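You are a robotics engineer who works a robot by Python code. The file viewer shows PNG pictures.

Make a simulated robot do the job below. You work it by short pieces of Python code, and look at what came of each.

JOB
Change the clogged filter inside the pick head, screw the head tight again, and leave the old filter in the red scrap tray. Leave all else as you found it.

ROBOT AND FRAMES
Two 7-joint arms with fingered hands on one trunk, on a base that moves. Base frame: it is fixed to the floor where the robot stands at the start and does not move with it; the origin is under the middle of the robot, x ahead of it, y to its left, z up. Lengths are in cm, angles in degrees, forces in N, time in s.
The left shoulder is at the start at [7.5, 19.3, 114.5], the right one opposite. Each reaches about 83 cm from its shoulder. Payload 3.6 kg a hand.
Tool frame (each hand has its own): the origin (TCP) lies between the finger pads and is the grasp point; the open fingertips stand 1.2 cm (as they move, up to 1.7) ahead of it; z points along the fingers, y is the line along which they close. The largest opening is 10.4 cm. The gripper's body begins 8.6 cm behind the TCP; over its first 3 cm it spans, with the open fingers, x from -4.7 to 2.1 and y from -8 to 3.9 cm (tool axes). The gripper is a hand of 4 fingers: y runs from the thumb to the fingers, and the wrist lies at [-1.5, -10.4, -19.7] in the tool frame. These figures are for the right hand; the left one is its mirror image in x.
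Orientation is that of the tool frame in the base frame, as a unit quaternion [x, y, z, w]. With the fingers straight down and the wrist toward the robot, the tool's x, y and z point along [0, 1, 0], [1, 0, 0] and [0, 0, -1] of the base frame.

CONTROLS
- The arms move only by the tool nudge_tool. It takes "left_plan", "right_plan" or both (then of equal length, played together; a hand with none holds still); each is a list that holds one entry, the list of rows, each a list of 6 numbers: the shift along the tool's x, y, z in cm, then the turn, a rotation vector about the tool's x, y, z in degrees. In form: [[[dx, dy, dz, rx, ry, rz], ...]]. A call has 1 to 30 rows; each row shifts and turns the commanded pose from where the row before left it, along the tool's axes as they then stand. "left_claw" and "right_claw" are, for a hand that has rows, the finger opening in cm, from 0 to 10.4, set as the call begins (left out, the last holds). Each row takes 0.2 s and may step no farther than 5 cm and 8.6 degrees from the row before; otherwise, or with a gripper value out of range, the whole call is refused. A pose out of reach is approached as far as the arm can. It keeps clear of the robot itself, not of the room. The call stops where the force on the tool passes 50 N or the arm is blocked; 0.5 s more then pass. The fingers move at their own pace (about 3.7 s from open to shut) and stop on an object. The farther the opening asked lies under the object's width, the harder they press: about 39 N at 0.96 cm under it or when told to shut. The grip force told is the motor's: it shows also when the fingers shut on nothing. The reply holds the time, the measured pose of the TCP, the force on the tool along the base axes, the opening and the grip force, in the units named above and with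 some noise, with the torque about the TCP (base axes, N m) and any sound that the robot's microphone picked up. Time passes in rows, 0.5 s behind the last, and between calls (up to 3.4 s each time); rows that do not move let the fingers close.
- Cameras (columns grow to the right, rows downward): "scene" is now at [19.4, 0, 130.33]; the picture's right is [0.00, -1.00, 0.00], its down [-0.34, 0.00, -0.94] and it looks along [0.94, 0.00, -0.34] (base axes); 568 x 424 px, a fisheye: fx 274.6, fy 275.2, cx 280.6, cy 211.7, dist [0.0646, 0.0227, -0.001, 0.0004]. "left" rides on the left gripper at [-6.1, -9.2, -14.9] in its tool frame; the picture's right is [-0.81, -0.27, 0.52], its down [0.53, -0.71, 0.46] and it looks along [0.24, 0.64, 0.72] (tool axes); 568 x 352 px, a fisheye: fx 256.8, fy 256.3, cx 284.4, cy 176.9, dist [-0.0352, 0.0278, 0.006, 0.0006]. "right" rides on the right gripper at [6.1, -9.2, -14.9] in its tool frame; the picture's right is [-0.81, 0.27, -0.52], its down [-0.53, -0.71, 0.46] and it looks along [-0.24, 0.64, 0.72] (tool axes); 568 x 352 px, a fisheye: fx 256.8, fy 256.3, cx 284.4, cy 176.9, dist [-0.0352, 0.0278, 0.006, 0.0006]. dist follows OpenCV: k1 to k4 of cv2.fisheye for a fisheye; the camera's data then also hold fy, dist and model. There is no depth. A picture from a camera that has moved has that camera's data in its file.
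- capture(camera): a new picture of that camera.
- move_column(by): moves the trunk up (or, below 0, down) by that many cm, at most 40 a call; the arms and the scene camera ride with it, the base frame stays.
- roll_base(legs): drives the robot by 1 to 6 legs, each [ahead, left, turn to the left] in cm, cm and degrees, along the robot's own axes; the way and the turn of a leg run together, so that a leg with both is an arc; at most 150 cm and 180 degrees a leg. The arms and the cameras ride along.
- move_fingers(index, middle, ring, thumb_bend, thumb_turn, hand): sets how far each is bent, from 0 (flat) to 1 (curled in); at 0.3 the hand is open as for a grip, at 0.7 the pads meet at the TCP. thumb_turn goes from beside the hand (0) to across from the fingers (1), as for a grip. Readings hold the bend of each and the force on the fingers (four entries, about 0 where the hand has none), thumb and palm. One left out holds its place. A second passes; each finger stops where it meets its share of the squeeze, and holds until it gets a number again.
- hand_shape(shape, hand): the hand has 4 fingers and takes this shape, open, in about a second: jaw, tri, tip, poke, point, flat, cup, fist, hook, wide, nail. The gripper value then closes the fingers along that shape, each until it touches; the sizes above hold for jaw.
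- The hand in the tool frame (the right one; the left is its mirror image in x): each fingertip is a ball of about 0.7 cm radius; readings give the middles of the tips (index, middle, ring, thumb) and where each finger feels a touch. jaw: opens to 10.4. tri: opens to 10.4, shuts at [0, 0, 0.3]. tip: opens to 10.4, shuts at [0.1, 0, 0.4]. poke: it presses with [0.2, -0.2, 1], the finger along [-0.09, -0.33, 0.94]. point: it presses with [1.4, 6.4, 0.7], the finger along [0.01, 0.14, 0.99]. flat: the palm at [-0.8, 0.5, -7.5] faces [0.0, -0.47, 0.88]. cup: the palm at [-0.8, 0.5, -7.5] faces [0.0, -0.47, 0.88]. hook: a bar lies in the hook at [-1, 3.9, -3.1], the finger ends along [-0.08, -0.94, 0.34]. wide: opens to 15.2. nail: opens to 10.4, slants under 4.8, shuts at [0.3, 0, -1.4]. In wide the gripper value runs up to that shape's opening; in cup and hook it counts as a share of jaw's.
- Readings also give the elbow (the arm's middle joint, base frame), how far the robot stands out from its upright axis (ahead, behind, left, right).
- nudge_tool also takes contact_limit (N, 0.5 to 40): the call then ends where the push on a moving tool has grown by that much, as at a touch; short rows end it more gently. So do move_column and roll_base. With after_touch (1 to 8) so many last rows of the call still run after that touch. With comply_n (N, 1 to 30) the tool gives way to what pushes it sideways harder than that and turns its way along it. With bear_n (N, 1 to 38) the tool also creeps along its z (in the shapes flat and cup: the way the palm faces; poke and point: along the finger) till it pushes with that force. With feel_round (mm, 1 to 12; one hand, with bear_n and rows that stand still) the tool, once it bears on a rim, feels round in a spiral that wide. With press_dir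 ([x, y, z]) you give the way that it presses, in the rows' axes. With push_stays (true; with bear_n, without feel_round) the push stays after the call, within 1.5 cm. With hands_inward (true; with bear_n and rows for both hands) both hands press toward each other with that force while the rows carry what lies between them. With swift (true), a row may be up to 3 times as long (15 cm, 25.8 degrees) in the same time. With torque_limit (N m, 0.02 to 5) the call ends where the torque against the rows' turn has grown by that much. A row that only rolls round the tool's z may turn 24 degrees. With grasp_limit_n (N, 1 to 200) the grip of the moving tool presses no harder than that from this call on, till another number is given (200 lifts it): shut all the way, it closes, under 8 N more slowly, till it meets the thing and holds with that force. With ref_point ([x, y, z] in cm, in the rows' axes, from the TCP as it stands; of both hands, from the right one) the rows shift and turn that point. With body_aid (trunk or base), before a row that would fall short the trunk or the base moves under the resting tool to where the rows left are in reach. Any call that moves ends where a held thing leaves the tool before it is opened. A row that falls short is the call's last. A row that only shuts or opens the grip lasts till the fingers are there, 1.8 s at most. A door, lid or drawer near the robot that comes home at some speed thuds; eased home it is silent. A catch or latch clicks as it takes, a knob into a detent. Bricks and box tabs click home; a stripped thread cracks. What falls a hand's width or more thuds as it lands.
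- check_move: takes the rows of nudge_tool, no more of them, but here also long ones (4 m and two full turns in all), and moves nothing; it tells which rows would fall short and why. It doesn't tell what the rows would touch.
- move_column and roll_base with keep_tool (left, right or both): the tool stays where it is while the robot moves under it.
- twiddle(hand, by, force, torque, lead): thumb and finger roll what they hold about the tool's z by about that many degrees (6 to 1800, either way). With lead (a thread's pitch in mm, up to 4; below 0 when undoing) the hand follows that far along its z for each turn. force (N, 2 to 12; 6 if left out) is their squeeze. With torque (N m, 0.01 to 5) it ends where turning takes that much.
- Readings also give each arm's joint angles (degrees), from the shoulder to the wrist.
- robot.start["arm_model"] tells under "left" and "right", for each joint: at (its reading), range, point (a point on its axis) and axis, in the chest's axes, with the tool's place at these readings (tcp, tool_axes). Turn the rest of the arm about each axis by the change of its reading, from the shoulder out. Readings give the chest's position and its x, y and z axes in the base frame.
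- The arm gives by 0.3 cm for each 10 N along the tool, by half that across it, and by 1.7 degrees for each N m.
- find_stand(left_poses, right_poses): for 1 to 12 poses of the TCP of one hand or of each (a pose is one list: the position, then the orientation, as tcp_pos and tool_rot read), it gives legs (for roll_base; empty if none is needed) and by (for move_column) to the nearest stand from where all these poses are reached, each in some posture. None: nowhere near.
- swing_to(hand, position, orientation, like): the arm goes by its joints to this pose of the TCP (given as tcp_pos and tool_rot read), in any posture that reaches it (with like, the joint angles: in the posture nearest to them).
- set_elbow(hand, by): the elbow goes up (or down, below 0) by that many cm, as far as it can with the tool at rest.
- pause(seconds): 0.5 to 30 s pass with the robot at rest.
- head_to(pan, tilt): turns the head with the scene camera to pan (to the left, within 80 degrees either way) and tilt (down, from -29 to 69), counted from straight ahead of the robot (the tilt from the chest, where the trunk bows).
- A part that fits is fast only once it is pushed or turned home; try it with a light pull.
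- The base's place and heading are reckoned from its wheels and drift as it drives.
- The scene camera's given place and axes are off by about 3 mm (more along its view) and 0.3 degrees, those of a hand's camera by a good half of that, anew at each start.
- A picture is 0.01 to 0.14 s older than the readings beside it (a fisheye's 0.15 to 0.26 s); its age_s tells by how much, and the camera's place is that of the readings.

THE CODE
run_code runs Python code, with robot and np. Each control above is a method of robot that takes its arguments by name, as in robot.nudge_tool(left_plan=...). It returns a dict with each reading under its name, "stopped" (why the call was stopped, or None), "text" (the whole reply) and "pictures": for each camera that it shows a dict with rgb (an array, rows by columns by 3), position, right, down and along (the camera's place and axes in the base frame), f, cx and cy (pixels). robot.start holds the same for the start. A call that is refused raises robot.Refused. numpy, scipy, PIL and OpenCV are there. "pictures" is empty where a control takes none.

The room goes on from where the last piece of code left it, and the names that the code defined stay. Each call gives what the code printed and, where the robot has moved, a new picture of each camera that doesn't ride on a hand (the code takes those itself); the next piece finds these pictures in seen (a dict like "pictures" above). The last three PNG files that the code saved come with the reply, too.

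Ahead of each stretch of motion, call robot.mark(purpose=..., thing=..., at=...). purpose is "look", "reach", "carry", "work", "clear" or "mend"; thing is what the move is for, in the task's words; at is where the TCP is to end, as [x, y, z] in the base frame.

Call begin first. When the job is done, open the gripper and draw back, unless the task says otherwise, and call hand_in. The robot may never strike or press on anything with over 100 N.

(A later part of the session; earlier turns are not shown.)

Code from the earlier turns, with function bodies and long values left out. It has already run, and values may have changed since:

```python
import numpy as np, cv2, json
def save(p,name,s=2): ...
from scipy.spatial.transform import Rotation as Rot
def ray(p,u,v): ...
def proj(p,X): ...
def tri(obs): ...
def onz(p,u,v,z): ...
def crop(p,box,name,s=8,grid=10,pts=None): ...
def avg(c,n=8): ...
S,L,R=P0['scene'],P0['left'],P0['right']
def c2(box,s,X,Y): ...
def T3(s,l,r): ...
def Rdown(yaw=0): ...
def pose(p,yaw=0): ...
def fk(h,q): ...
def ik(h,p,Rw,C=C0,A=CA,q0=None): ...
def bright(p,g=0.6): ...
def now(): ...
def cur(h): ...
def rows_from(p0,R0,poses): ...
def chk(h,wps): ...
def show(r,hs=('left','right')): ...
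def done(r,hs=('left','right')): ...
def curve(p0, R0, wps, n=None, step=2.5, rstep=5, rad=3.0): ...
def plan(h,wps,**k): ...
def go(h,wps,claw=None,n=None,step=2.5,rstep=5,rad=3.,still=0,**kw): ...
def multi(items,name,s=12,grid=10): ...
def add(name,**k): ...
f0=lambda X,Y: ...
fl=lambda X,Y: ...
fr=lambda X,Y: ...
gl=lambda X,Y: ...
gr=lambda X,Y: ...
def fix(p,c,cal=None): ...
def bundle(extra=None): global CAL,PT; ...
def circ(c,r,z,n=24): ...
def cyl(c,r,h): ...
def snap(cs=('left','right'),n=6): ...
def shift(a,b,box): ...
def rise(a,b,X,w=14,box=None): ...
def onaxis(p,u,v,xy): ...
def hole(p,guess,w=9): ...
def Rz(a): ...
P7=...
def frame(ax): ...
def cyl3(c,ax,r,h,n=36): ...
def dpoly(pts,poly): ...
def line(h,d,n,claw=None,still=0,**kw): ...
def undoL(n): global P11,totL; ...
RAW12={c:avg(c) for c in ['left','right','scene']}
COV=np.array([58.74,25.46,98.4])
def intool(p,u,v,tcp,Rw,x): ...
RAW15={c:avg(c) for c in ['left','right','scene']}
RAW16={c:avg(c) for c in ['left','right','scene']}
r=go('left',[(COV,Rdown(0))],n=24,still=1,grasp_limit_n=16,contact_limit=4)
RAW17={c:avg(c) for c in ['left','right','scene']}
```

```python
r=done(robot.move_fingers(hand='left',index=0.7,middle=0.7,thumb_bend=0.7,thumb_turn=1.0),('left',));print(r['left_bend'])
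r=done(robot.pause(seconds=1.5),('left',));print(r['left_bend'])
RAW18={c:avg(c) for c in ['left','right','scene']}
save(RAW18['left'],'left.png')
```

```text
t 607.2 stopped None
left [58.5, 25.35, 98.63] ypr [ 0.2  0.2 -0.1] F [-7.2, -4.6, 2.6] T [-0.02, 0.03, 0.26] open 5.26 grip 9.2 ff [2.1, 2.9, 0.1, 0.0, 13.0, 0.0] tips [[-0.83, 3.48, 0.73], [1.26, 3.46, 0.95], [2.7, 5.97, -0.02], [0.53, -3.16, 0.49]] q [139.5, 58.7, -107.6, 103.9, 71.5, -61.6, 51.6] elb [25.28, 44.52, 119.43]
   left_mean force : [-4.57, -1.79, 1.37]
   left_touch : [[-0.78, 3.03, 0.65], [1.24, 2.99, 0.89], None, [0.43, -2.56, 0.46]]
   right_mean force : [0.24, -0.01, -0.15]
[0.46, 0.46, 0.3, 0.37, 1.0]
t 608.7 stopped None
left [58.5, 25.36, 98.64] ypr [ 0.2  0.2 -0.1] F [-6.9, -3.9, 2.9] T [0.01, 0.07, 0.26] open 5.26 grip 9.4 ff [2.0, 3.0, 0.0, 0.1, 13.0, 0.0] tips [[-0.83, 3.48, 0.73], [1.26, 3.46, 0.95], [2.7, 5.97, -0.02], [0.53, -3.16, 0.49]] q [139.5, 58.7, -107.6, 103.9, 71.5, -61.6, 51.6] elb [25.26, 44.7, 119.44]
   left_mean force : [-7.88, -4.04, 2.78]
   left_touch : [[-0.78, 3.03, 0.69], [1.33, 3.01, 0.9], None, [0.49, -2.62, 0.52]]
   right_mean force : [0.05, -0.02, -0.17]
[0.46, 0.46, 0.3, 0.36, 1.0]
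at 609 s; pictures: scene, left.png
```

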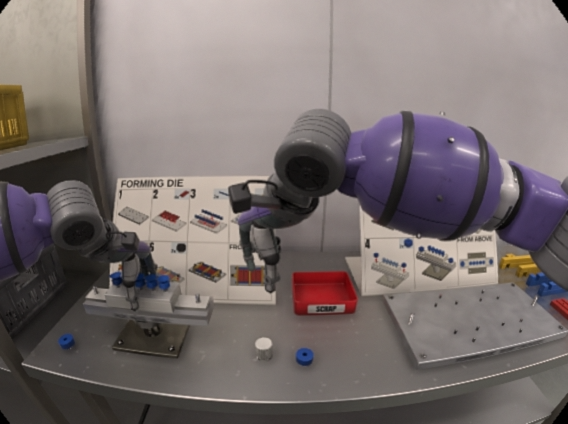

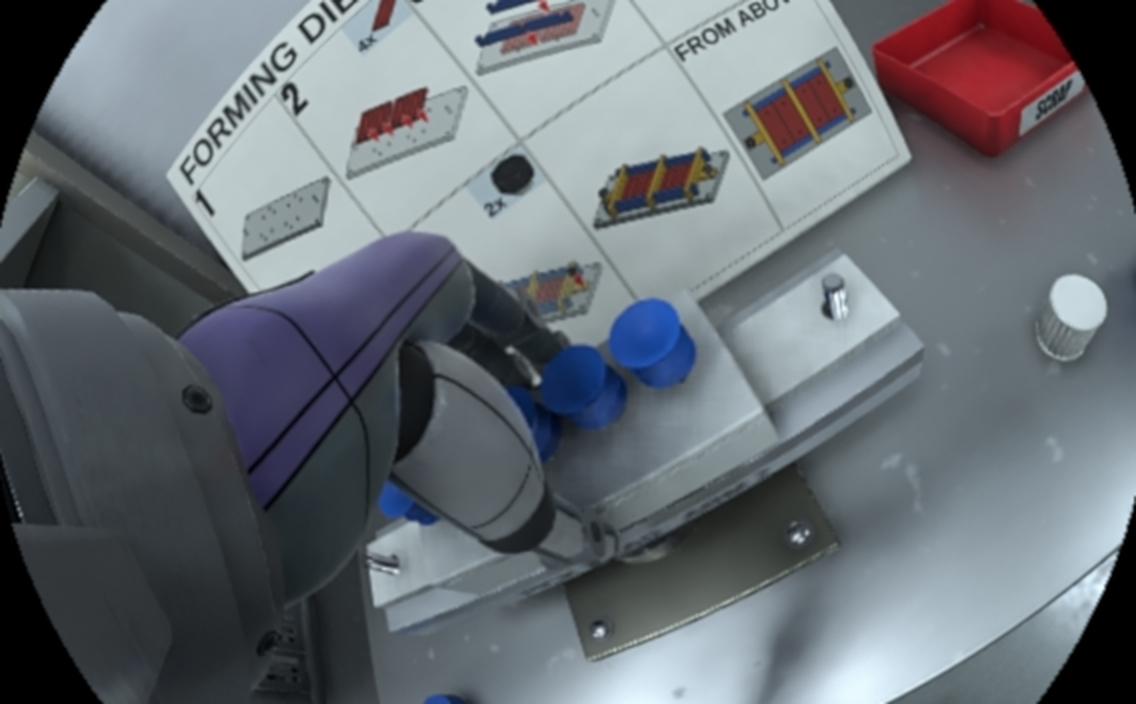

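```python
robot.mark(purpose='carry',thing='cover of the pick head, lifted off its studs',at=[58.3,25.3,104.5])
r=done(robot.nudge_tool(left_plan=[[[0.]*6]*5],comply_n=1),('left',));print(r['left_bend'])
```

```text
t 610.0 stopped None
left [58.29, 25.23, 98.56] ypr [ 1.1  0.3 -0.2] F [-3.6, -1.6, 0.2] T [-0.02, -0.01, 0.18] open 5.25 grip 9.4 ff [3.3, 4.8, 0.1, 0.0, 11.3, 0.0] tips [[-0.75, 3.69, 0.72], [1.28, 3.68, 0.83], [2.7, 5.97, -0.02], [0.63, -2.92, 0.48]] q [139.6, 58.9, -107.5, 104.7, 70.9, -62.3, 53.1] elb [25.33, 44.35, 119.19]
   left_mean force : [-4.21, -2.13, 1.49]
   left_touch : [[-0.78, 3.24, 0.62], [1.29, 3.2, 0.86], None, [0.64, -2.32, 0.49]]
   right_mean force : [-0.14, -0.03, 0.1]
   left joints allow a turn about the tool's z of : [130.0, -150.0]
[0.45, 0.45, 0.3, 0.36, 1.0]
at 610 s; pictures: scene
```

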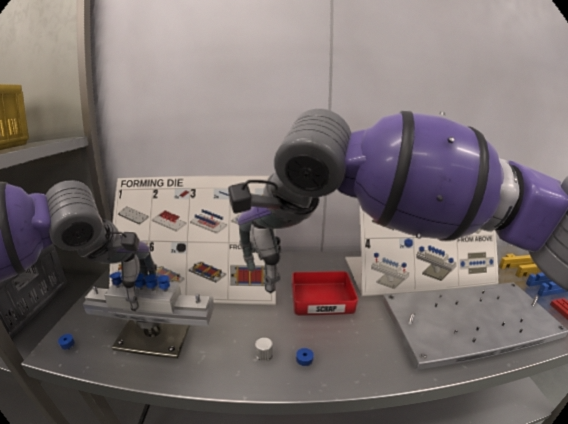

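```python
def rel(h,d,rv=(0,0,0),n=3,still=0,claw=None,**kw):
    p,Rw=cur(h);poses=[(p+np.array(d,float)*t,Rot.from_rotvec(np.array(rv,float)*t,degrees=True)*Rw) for t in np.linspace(0,1,n+1)[1:]]
    a={h+'_plan':[rows_from(p,Rw,poses)+[[0.]*6]*still]}
    if claw is not None:a[h+'_claw']=claw
    return done(robot.nudge_tool(**a,**kw),(h,))
r=rel('left',[-0.33,-0.22,0.9],(0,0,1.8),n=5,still=3)
RAW19={c:avg(c) for c in ['left','right','scene']}
save(RAW19['left'],'left.png');crop(RAW19['right'],(100,10,260,190),'c.png',5);crop(RAW19['scene'],(75,250,225,340),'a.png',7)
```

```text
t 611.6 stopped None
left [58.05, 25.21, 99.37] ypr [ 2.3  0.4 -0.1] F [0.0, 1.8, -2.6] T [0.04, -0.01, -0.11] open 5.21 grip 9.6 ff [4.2, 5.4, 0.1, 0.0, 9.5, 0.0] tips [[-0.93, 3.82, 0.68], [1.31, 3.88, 0.93], [2.7, 5.97, -0.02], [0.36, -2.76, 0.53]] q [140.5, 58.7, -106.8, 105.4, 71.3, -64.4, 54.3] elb [25.21, 44.68, 119.64]
   left_mean force : [0.26, 1.93, -2.58]
   left_touch : [[-0.92, 3.3, 0.66], [1.36, 3.44, 0.87], None, [0.36, -2.27, 0.61]]
   right_mean force : [-0.13, -0.17, 0.15]
   left joints allow a turn about the tool's z of : [130.0, -140.0]
at 612 s; pictures: scene, left.png, c.png, a.png
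```

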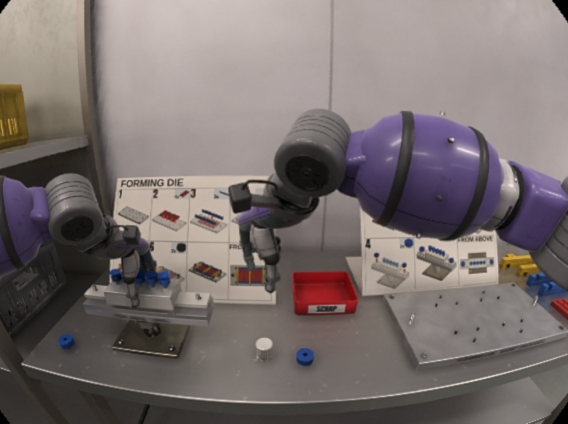

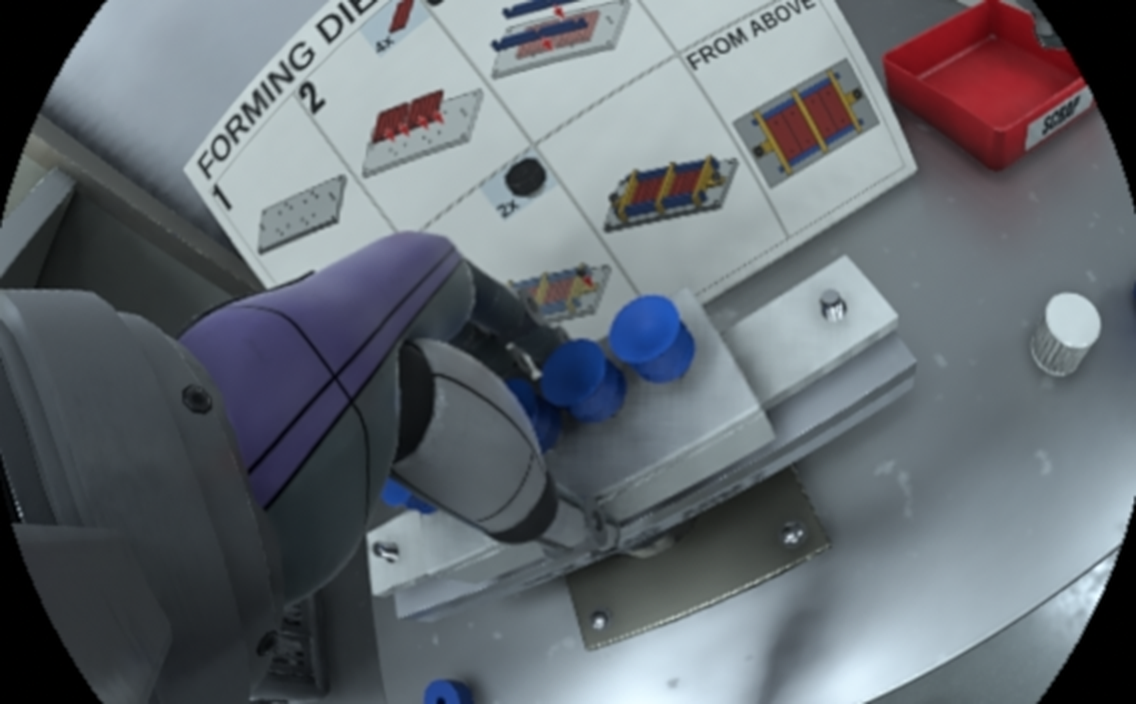

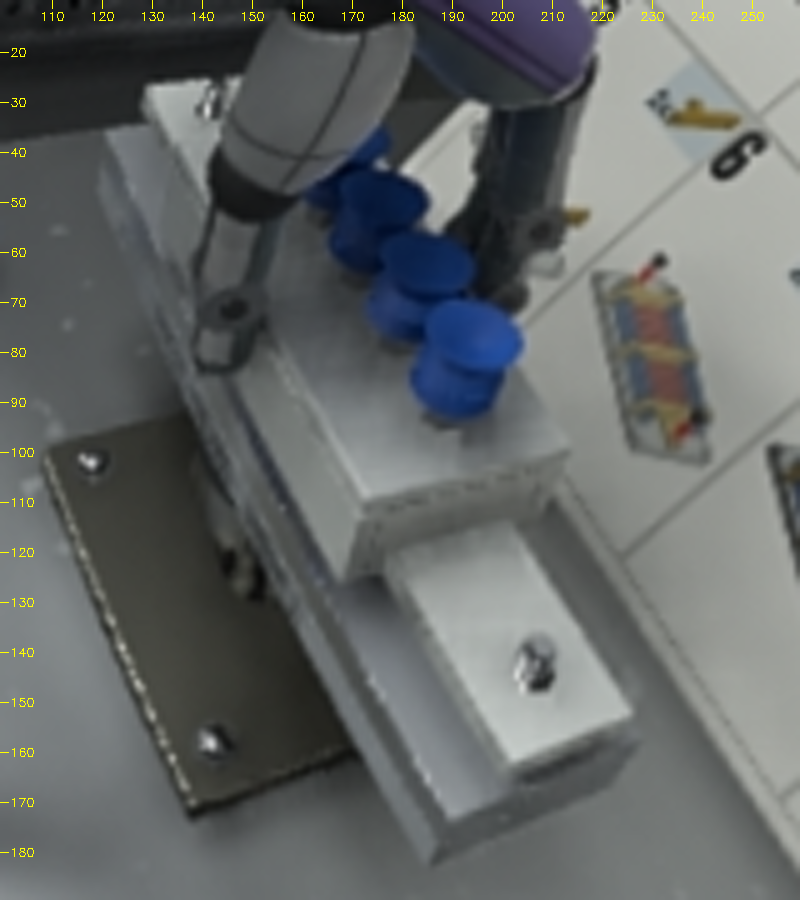

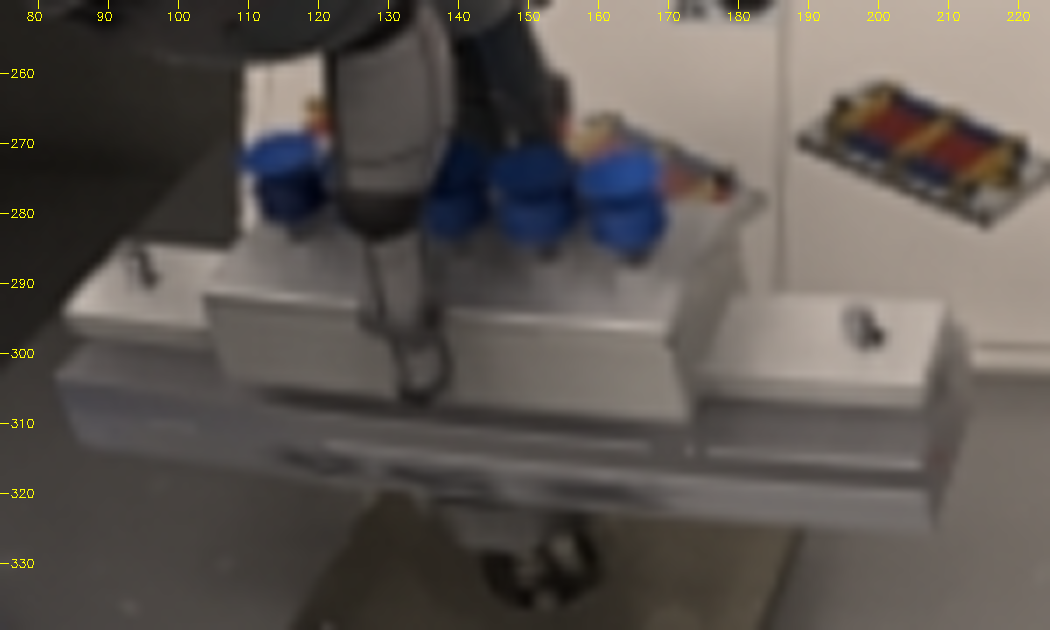

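```python
ON_STUD=cur('left')
p,Rw=cur('left')
r=go('left',[(p+[0,0.07,0.7],Rz(-0.45)*Rw),(p+[0,0.07,5.5],Rz(-0.45)*Rw)],n=12,rad=.3,still=3,contact_limit=6)
UP=cur('left')
RAW20={c:avg(c) for c in ['left','right','scene']}
save(RAW20['left'],'left.png');crop(bright(RAW20['right'],.7),(100,0,260,190),'c.png',5);crop(bright(RAW20['scene'],.7),(65,225,225,340),'a.png',7)
```

```text
t 615.0 stopped None
left [58.07, 25.34, 104.82] ypr [1.9 0.2 0.2] F [0.4, 0.4, -1.8] T [-0.01, 0.0, 0.01] open 5.22 grip 8.8 ff [4.7, 4.2, 0.1, 0.0, 9.1, 0.0] tips [[-0.88, 3.93, 0.68], [1.33, 3.79, 0.95], [2.7, 5.97, -0.02], [-0.02, -2.74, 0.57]] q [144.5, 57.9, -102.6, 102.5, 76.9, -70.0, 49.5] elb [25.11, 44.32, 121.23]
   left_mean force : [0.17, -0.21, -1.75]
   left_touch : [[-0.88, 3.42, 0.55], [1.36, 3.31, 0.92], None, [0.05, -2.26, 0.64]]
   right_mean force : [0.07, 0.0, -0.27]
   left joints allow a turn about the tool's z of : [120.0, -130.0]
at 615 s; pictures: scene, left.png, c.png, a.png
```

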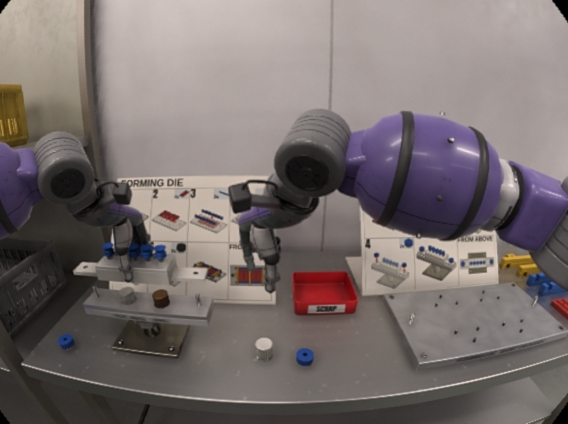

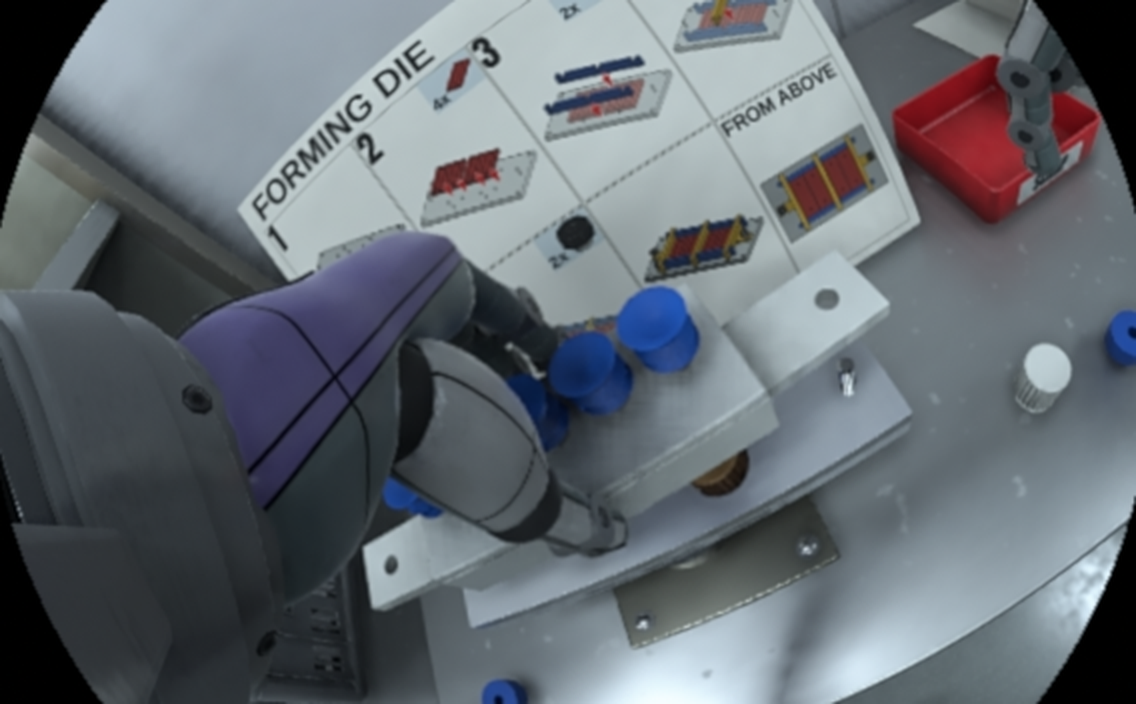

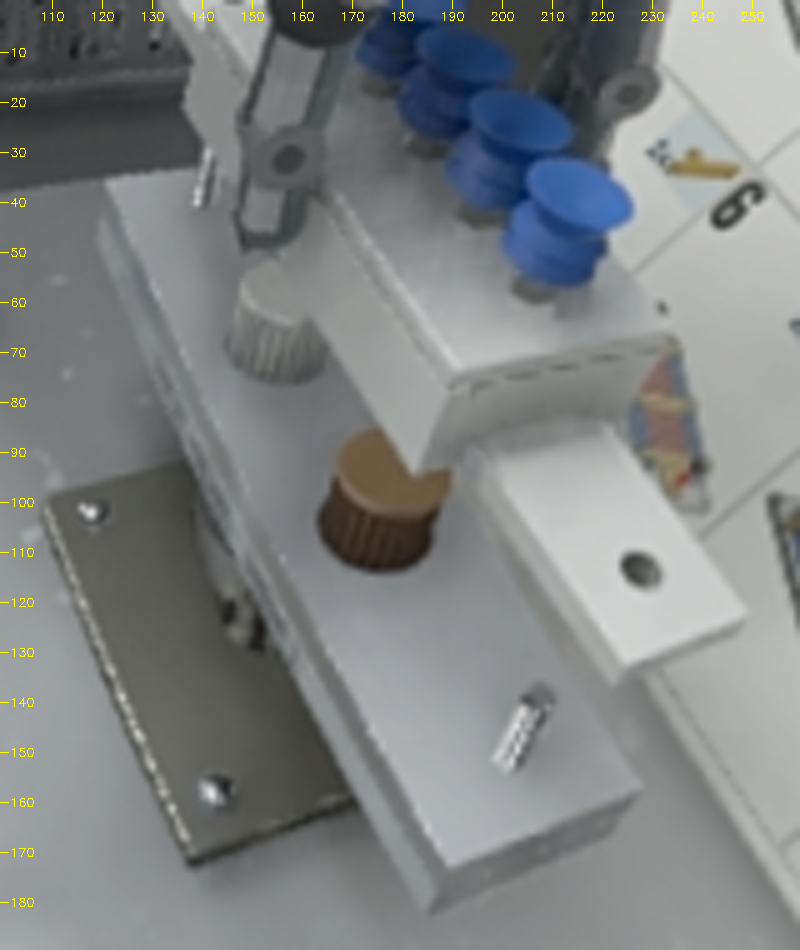

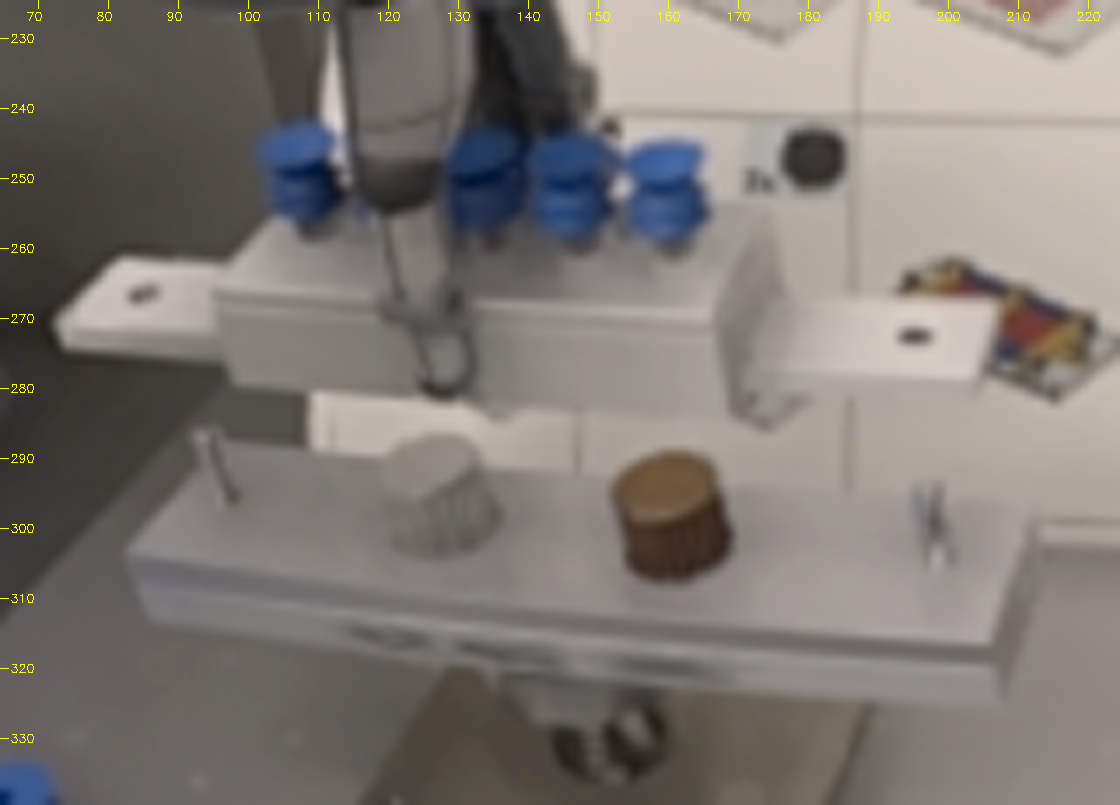

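```python
print('crate',tri([(fix(S,'scene'),53,243),(fix(RAW12['left'],'left'),178,63)]))
p,Rw=cur('left')
c=chk('left',[([56,40.5,104.5],Rw)])
if 'every row' in c['text']:
    robot.mark(purpose='carry',thing='cover of the pick head, held aside',at=[56,40.5,104.5])
    r=go('left',[([56,40.5,104.5],Rw)],n=12,still=2)
RAW21={c:avg(c) for c in ['left','right','scene']}
save(RAW21['left'],'left.png');crop(bright(RAW21['right'],.7),(100,0,260,190),'c.png',6);crop(bright(RAW21['scene'],.7),(65,255,225,340),'a.png',8)
```

```text
crate (array([84.42, 73.33, 94.26]), [0.29, 0.29])
every row is in reach
left fingertips at the last pose, as now bent (base frame): [[59.8, 39.6, 103.8], [59.6, 41.8, 103.6], [61.8, 43.2, 104.5], [53.1, 40.2, 103.9]]
t 617.9 stopped None
left [55.91, 40.33, 104.61] ypr [1.9 0.2 0.1] F [0.3, 0.4, -2.3] T [0.01, -0.02, 0.0] open 5.22 grip 9.2 ff [4.9, 4.2, 0.0, 0.0, 9.0, 0.1] tips [[-0.88, 3.93, 0.68], [1.33, 3.79, 0.95], [2.7, 5.97, -0.02], [-0.02, -2.74, 0.57]] q [144.8, 74.1, -101.5, 94.3, 83.3, -67.7, 23.7] elb [17.94, 48.76, 117.94]
   left_mean force : [-0.2, -0.12, -1.91]
   left_touch : [[-0.96, 3.38, 0.5], [1.25, 3.28, 0.84], None, [0.03, -2.22, 0.57]]
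   right_mean force : [-0.12, -0.21, -0.29]
   left joints allow a turn about the tool's z of : [90.0, -140.0]
at 618 s; pictures: scene, left.png, c.png, a.png
```

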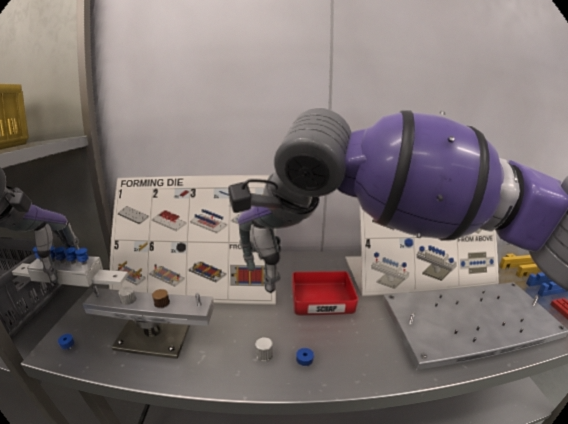

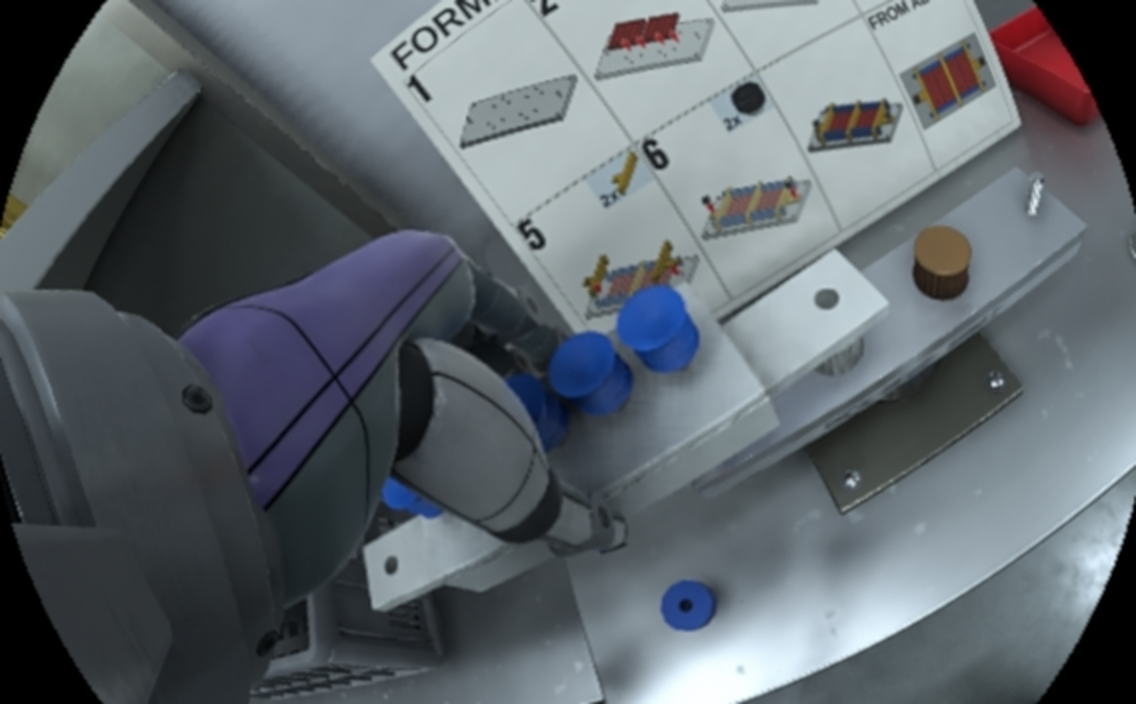

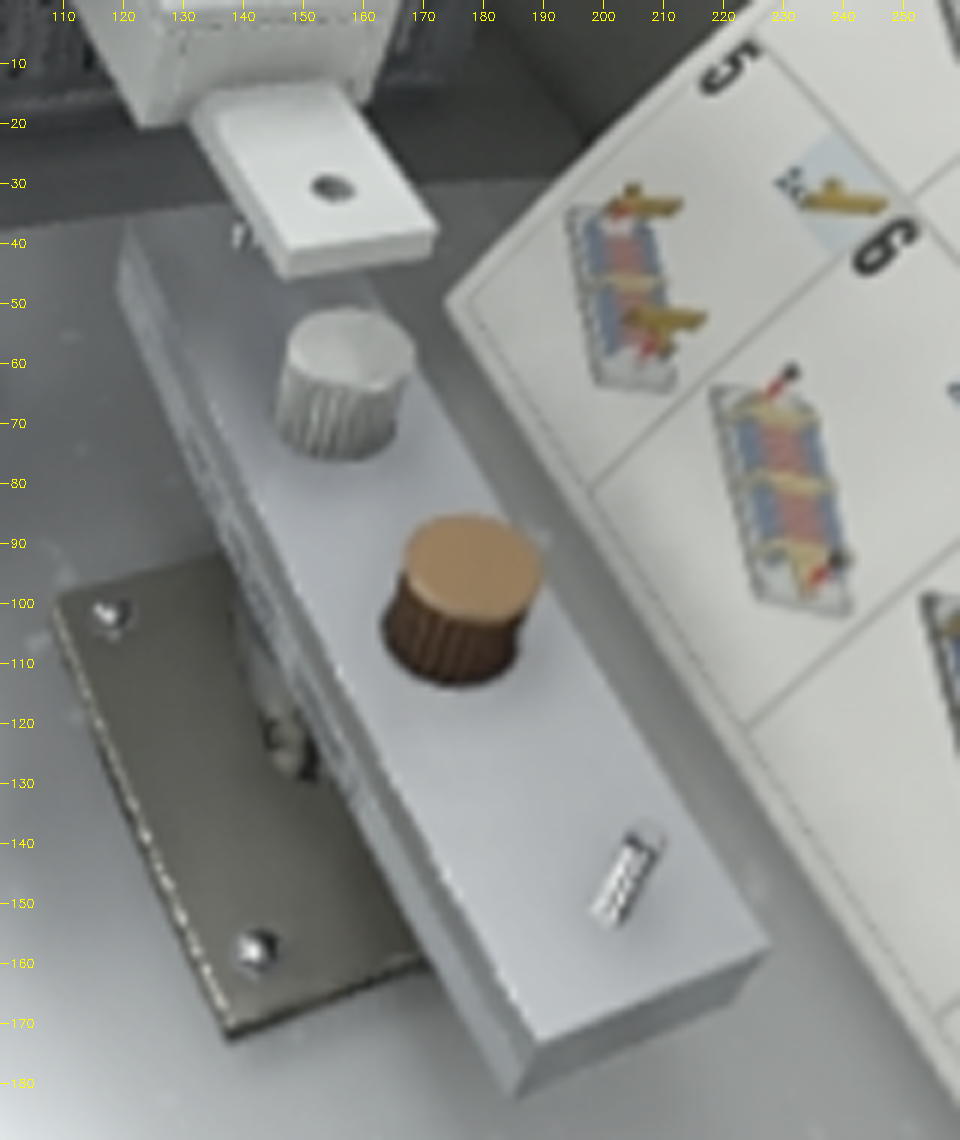

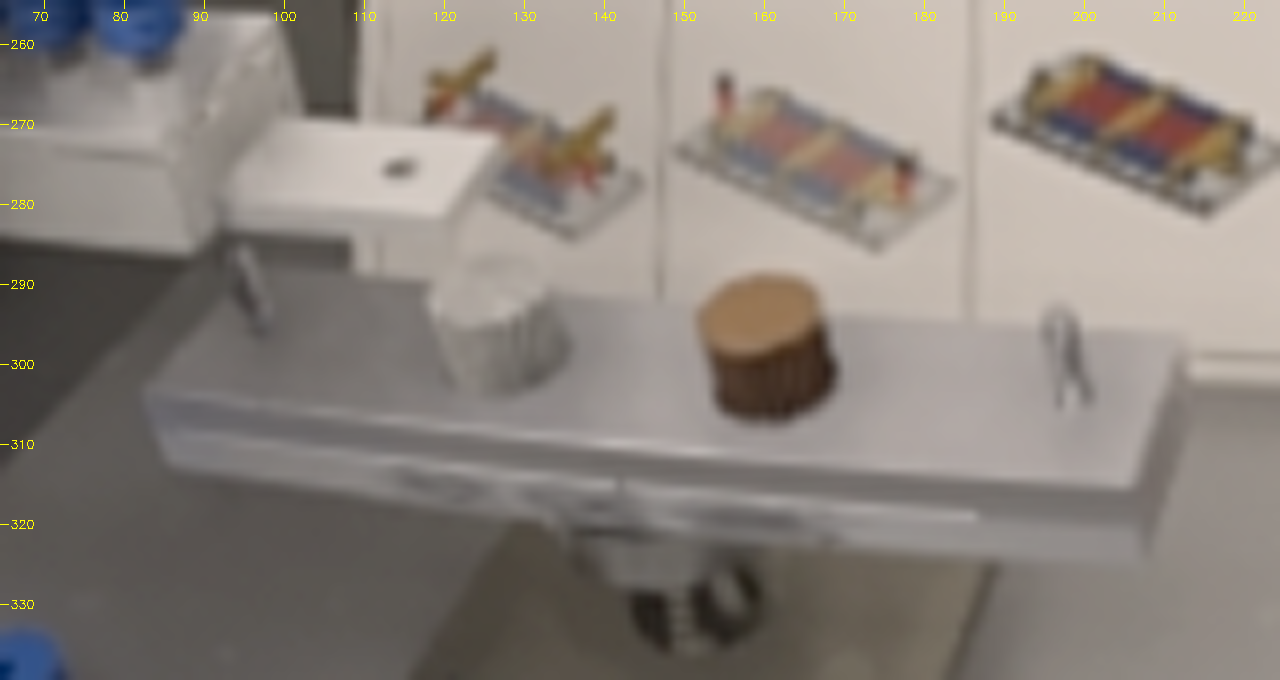

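```python
F21={c:fix(RAW21[c],c) for c in RAW21}
def blob(p,guess,w,fn):
    u0,v0=int(round(guess[0])),int(round(guess[1]));s=6
    x0,y0=max(0,u0-w),max(0,v0-w)
    a=cv2.resize(p['rgb'][y0:v0+w+1,x0:u0+w+1],None,fx=s,fy=s,interpolation=cv2.INTER_CUBIC).astype(float)
    m=fn(a).astype(np.uint8);m=cv2.morphologyEx(m,cv2.MORPH_OPEN,cv2.getStructuringElement(cv2.MORPH_ELLIPSE,(25,25)))
    cs,_=cv2.findContours(m,cv2.RETR_EXTERNAL,cv2.CHAIN_APPROX_NONE);c=max(cs,key=cv2.contourArea)
    e=cv2.fitEllipse(c);return (x0+(e[0][0]+.5)/s-.5,y0+(e[0][1]+.5)/s-.5),(c[::12,0]+.5)/s-.5+[x0,y0]
obs=[];items=[]
for c,g,w in [('left',(471,124),20),('right',(178,94),18),('scene',(159.5,294),14)]:
    p=F21[c];ref=p['rgb'][int(g[1]),int(g[0])].astype(float)
    uv,ct=blob(p,g,w,lambda a:((a[...,0]-a[...,2])>0.4*(ref[0]-ref[2]))&(a[...,0]>0.68*ref[0]))
    obs.append((p,*uv));items.append((p,(int(g[0])-22,int(g[1])-20,int(g[0])+22,int(g[1])+30),ct));print(c,np.round(uv,1))
print('old',tri(obs));OLD=tri(obs)[0]
multi(items,'a.png',9)
obs=[];items=[]
for p,g,w in [(F21['right'],(216.5,266),18),(P7['right'],(234,141.5),24),(fix(RAW17['left'],'left'),(542,150),22),(F21['scene'],(263.5,344),13)]:
    ref=p['rgb'][int(g[1]),int(g[0])].astype(float).mean()
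    uv,ct=blob(p,g,w,lambda a:a.mean(2)>0.82*ref)
    obs.append((p,*uv));items.append((p,(int(g[0])-22,int(g[1])-20,int(g[0])+22,int(g[1])+30),ct));print(np.round(uv,1))
print('new',tri(obs));NEW=tri(obs)[0]
multi(items,'b.png',8)
q=P7['right'];q2=fix(RAW17['left'],'left');q3=F21['left']
multi([(q,(195,118,260,183),proj(q,cyl(NEW,1.5,3.0))),(q2,(510,125,568,190),proj(q2,cyl(NEW,1.5,3.0))),(q3,(445,100,500,160),proj(q3,cyl(OLD,1.5,2.0)))],'c.png',8)
q=fix(RAW15['left'],'left');s=F21['scene']
for nm,a,b in [('BL',(443,56),(293,272)),('BR',(491,27.5),(346.5,272)),('FR',(544,56),(356.5,300)),('FL',(493,95),(294.5,301))]:
    print(nm,tri([(q,*a),(s,*b)]))
```

```text
left [470.9 125. ]
right [178.4  94. ]
scene [159.5 292.7]
old (array([58.6 , 21.79, 98.64]), [0.03, 0.01, 0.02])
[216.1 266.1]
[233.3 140.8]
[542.1 149.5]
[263.3 343.1]
new (array([54.66,  2.46, 91.19]), [0.09, 0.05, 0.1, 0.05])
BL (array([76.74, -3.75, 92.44]), [0.17, 0.17])
BR (array([ 77.07, -17.16,  91.89]), [0.05, 0.05])
FR (array([ 65.8 , -16.96,  92.07]), [0.14, 0.14])
FL (array([65.9 , -3.59, 92.05]), [0.08, 0.08])
at 618 s; pictures: a.png, b.png, c.png
```

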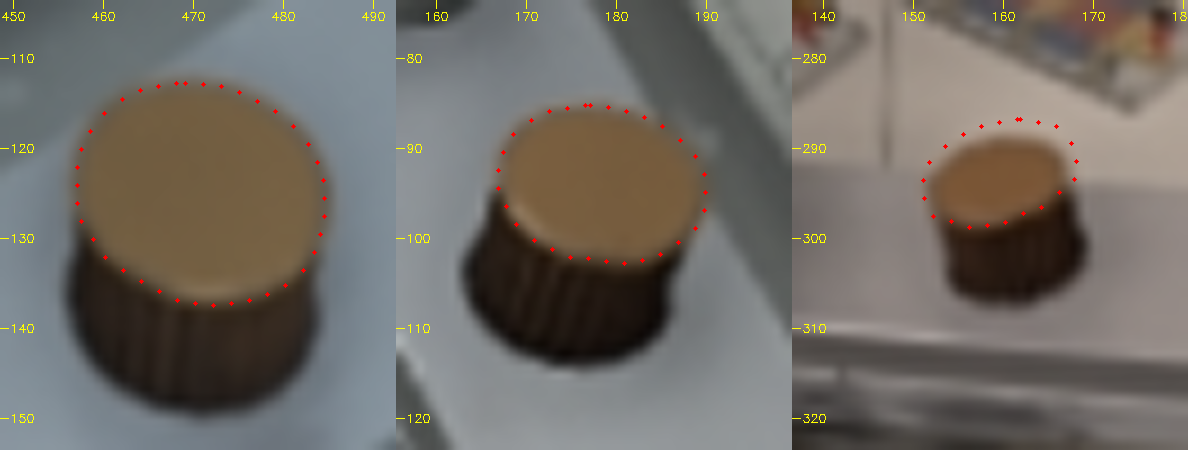

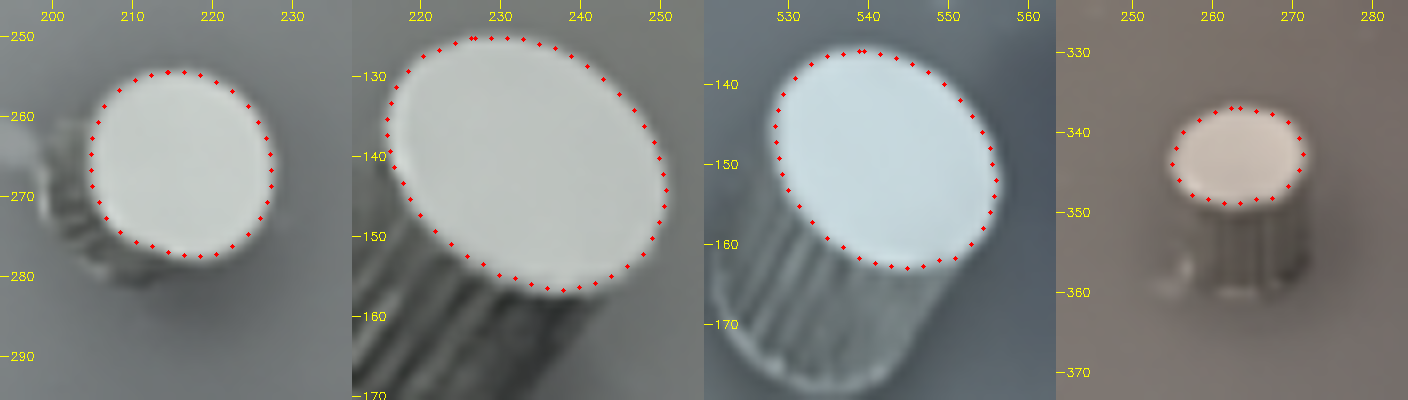

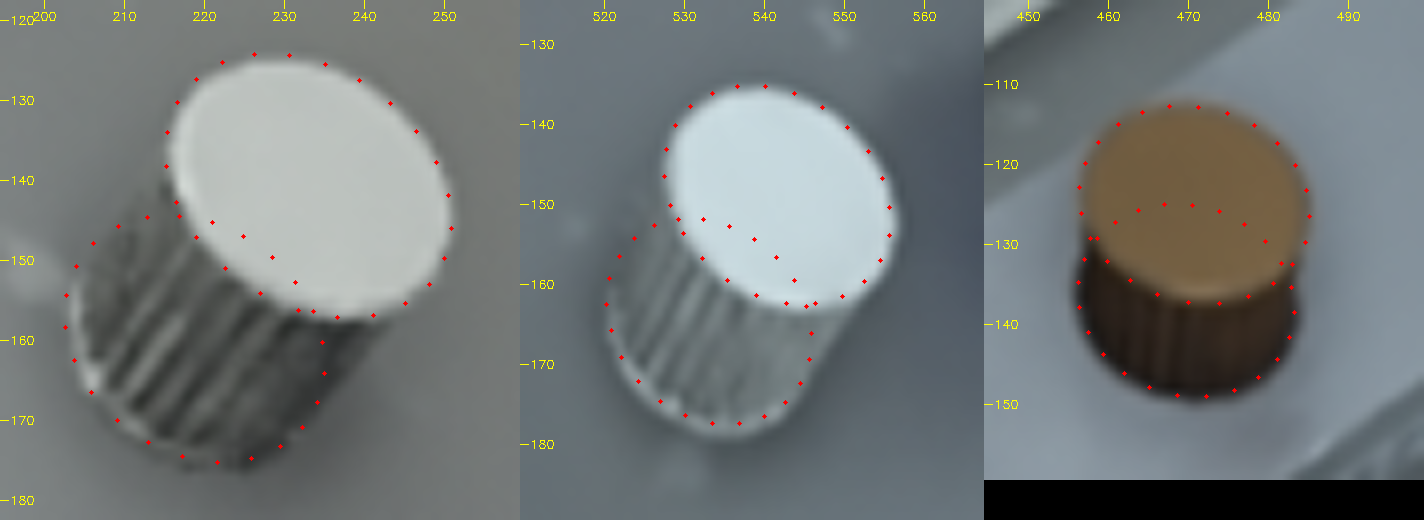

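```python
G=np.array([58.7,21.85,98.1])
wps=[(G+[0,0,6.5],Rdown(20)),(G,Rdown(20))]
c=chk('right',wps)
if 'every row' in c['text']:
    robot.mark(purpose='reach',thing='clogged filter',at=list(G))
    r=go('right',wps,n=17,rad=4,still=2,claw=5.0)
RAW22={c:avg(c) for c in ['left','right','scene']}
F22={c:fix(RAW22[c],c) for c in RAW22}
save(RAW22['right'],'right.png')
multi([(bright(F22['right'],.7),(240,175,330,285)),(bright(F22['left'],.7),(425,70,515,180))],'a.png',7)
```

```text
every row is in reach
right fingertips at the last pose, as now bent (base frame): [[61.5, 22.9, 97.7], [58.5, 20.8, 102.8], [58.8, 19.2, 103.6], [55.6, 20.7, 97.8]]
t 622.0 stopped None
right [58.66, 21.76, 97.94] ypr [20.  -0.  -0.4] F [-0.2, -0.4, -0.7] T [0.0, 0.03, 0.04] open 4.92 grip 0.0 ff [0.0, 0.1, 0.0, 0.0, 0.0, 0.1] tips [[0.08, 3.25, 0.41], [-0.9, -0.47, -4.73], [-2.44, -0.72, -5.54], [0.04, -3.36, 0.35]] q [127.6, -13.1, -93.6, 58.0, -111.7, 67.3, -122.9] elb [36.92, -9.41, 117.24]
   left_mean force : [-0.42, 0.09, -1.55]
   left_touch : [[-0.92, 3.39, 0.57], [1.23, 3.22, 0.92], None, [-0.04, -2.24, 0.62]]
   right_mean force : [-0.23, -0.16, -0.21]
   right joints allow a turn about the tool's z of : [20.0, -30.0]
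at 622 s; pictures: scene, right.png, a.png
```

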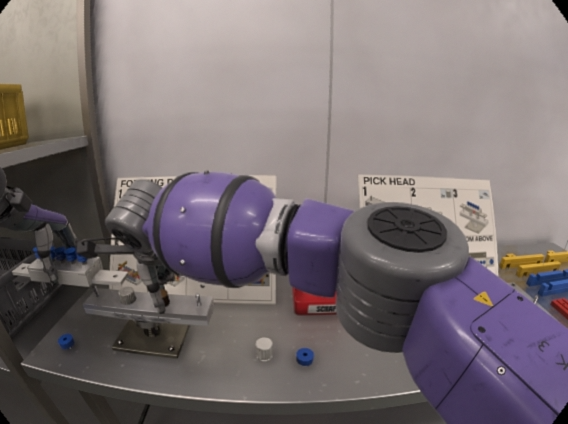

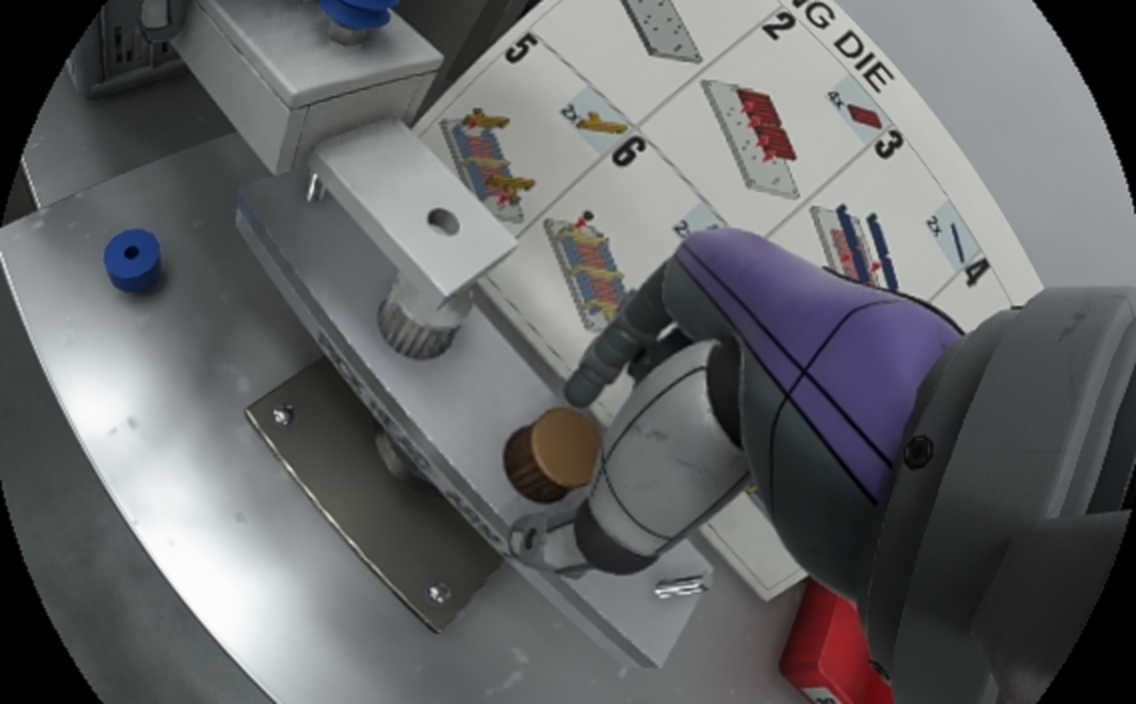

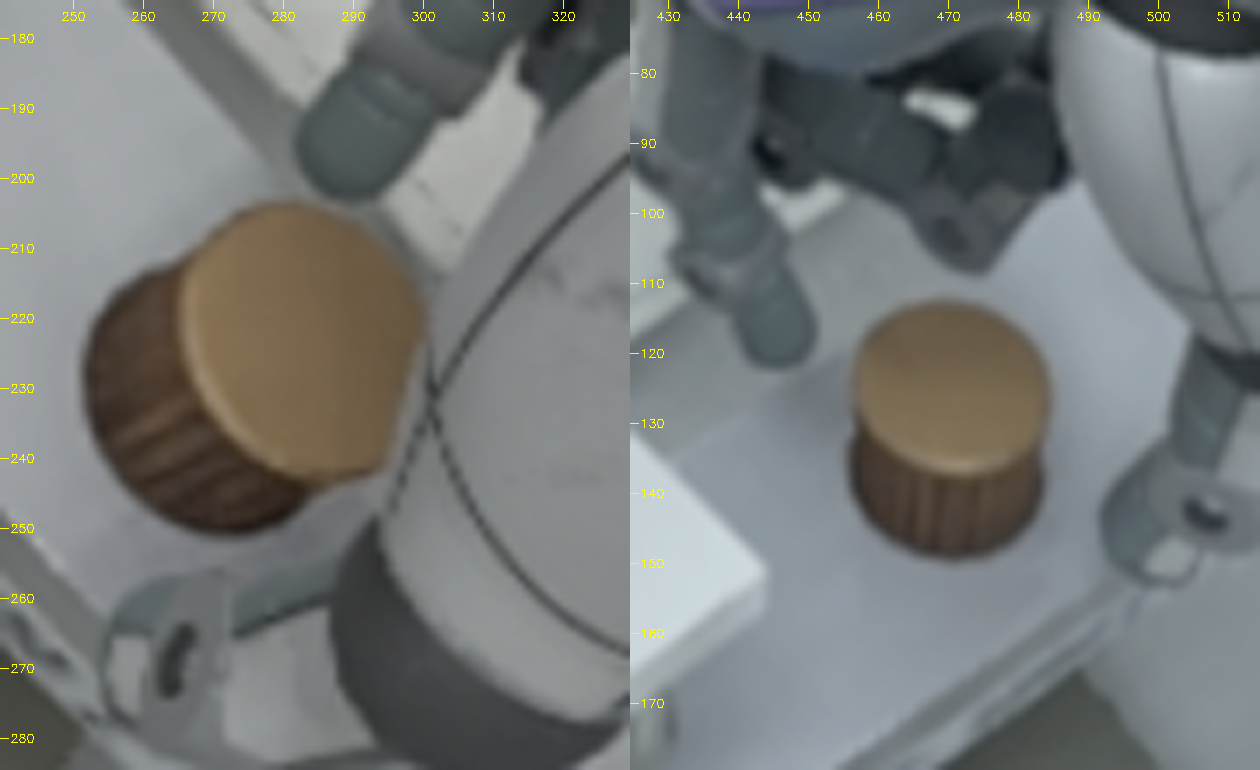

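```python
GR_OLD=cur('right')
r=line('right',[0,0,0],1,claw=0,still=3,grasp_limit_n=8)
RAW23={c:avg(c) for c in ['left','right']};GR_OLD2=cur('right')
if r['right_grasp_force']>4 and r['right_opening']>2:
    robot.mark(purpose='carry',thing='clogged filter, to the red scrap tray',at=[71.3,-10.2,91])
    r=line('right',[0,0,3.2],6,still=1,contact_limit=6)
RAW24={c:avg(c) for c in ['left','right']}
multi([(bright(RAW24['right'],.7),(220,175,330,285)),(bright(RAW24['left'],.7),(425,60,515,170))],'a.png',7)
```

```text
t 624.1 stopped None
right [58.66, 21.79, 97.95] ypr [20.1 -0.  -0.4] F [0.4, 0.4, 0.4] T [0.01, 0.02, 0.03] open 2.84 grip 7.7 ff [6.4, 0.0, 0.0, 0.1, 6.2, 0.0] tips [[0.1, 1.96, 0.44], [-0.92, -0.42, -5.45], [-2.53, -0.67, -6.28], [-0.01, -2.06, 0.21]] q [127.6, -13.1, -93.6, 58.0, -111.7, 67.3, -122.9] elb [36.92, -9.41, 117.24]
   left_mean force : [-0.18, 0.11, -1.63]
   left_touch : [[-0.94, 3.38, 0.59], [1.29, 3.36, 0.91], None, [-0.09, -2.32, 0.59]]
   right_mean force : [0.18, 0.1, -0.1]
   right_touch : [[0.07, 1.45, 0.41], None, None, [0.04, -1.55, 0.15]]
   right joints allow a turn about the tool's z of : [20.0, -30.0]
t 625.8 stopped None
right [58.72, 21.98, 101.09] ypr [20.1  0.1 -0.3] F [0.6, -0.1, 0.6] T [0.0, -0.03, 0.04] open 2.82 grip 7.8 ff [6.3, 0.1, 0.0, 0.0, 6.4, 0.1] tips [[0.1, 1.96, 0.44], [-0.89, -0.23, -5.94], [-2.46, -0.51, -6.59], [0.04, -2.14, 0.32]] q [130.4, -13.9, -91.4, 55.6, -109.2, 69.3, -125.6] elb [36.95, -8.82, 118.84]
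   left_touch : [[-0.88, 3.39, 0.62], [1.29, 3.3, 1.0], None, [0.07, -2.31, 0.59]]
   right_touch : [[0.06, 1.4, 0.42], None, None, [0.04, -1.61, 0.22]]
   right joints allow a turn about the tool's z of : [10.0, -30.0]
at 626 s; pictures: scene, a.png
```

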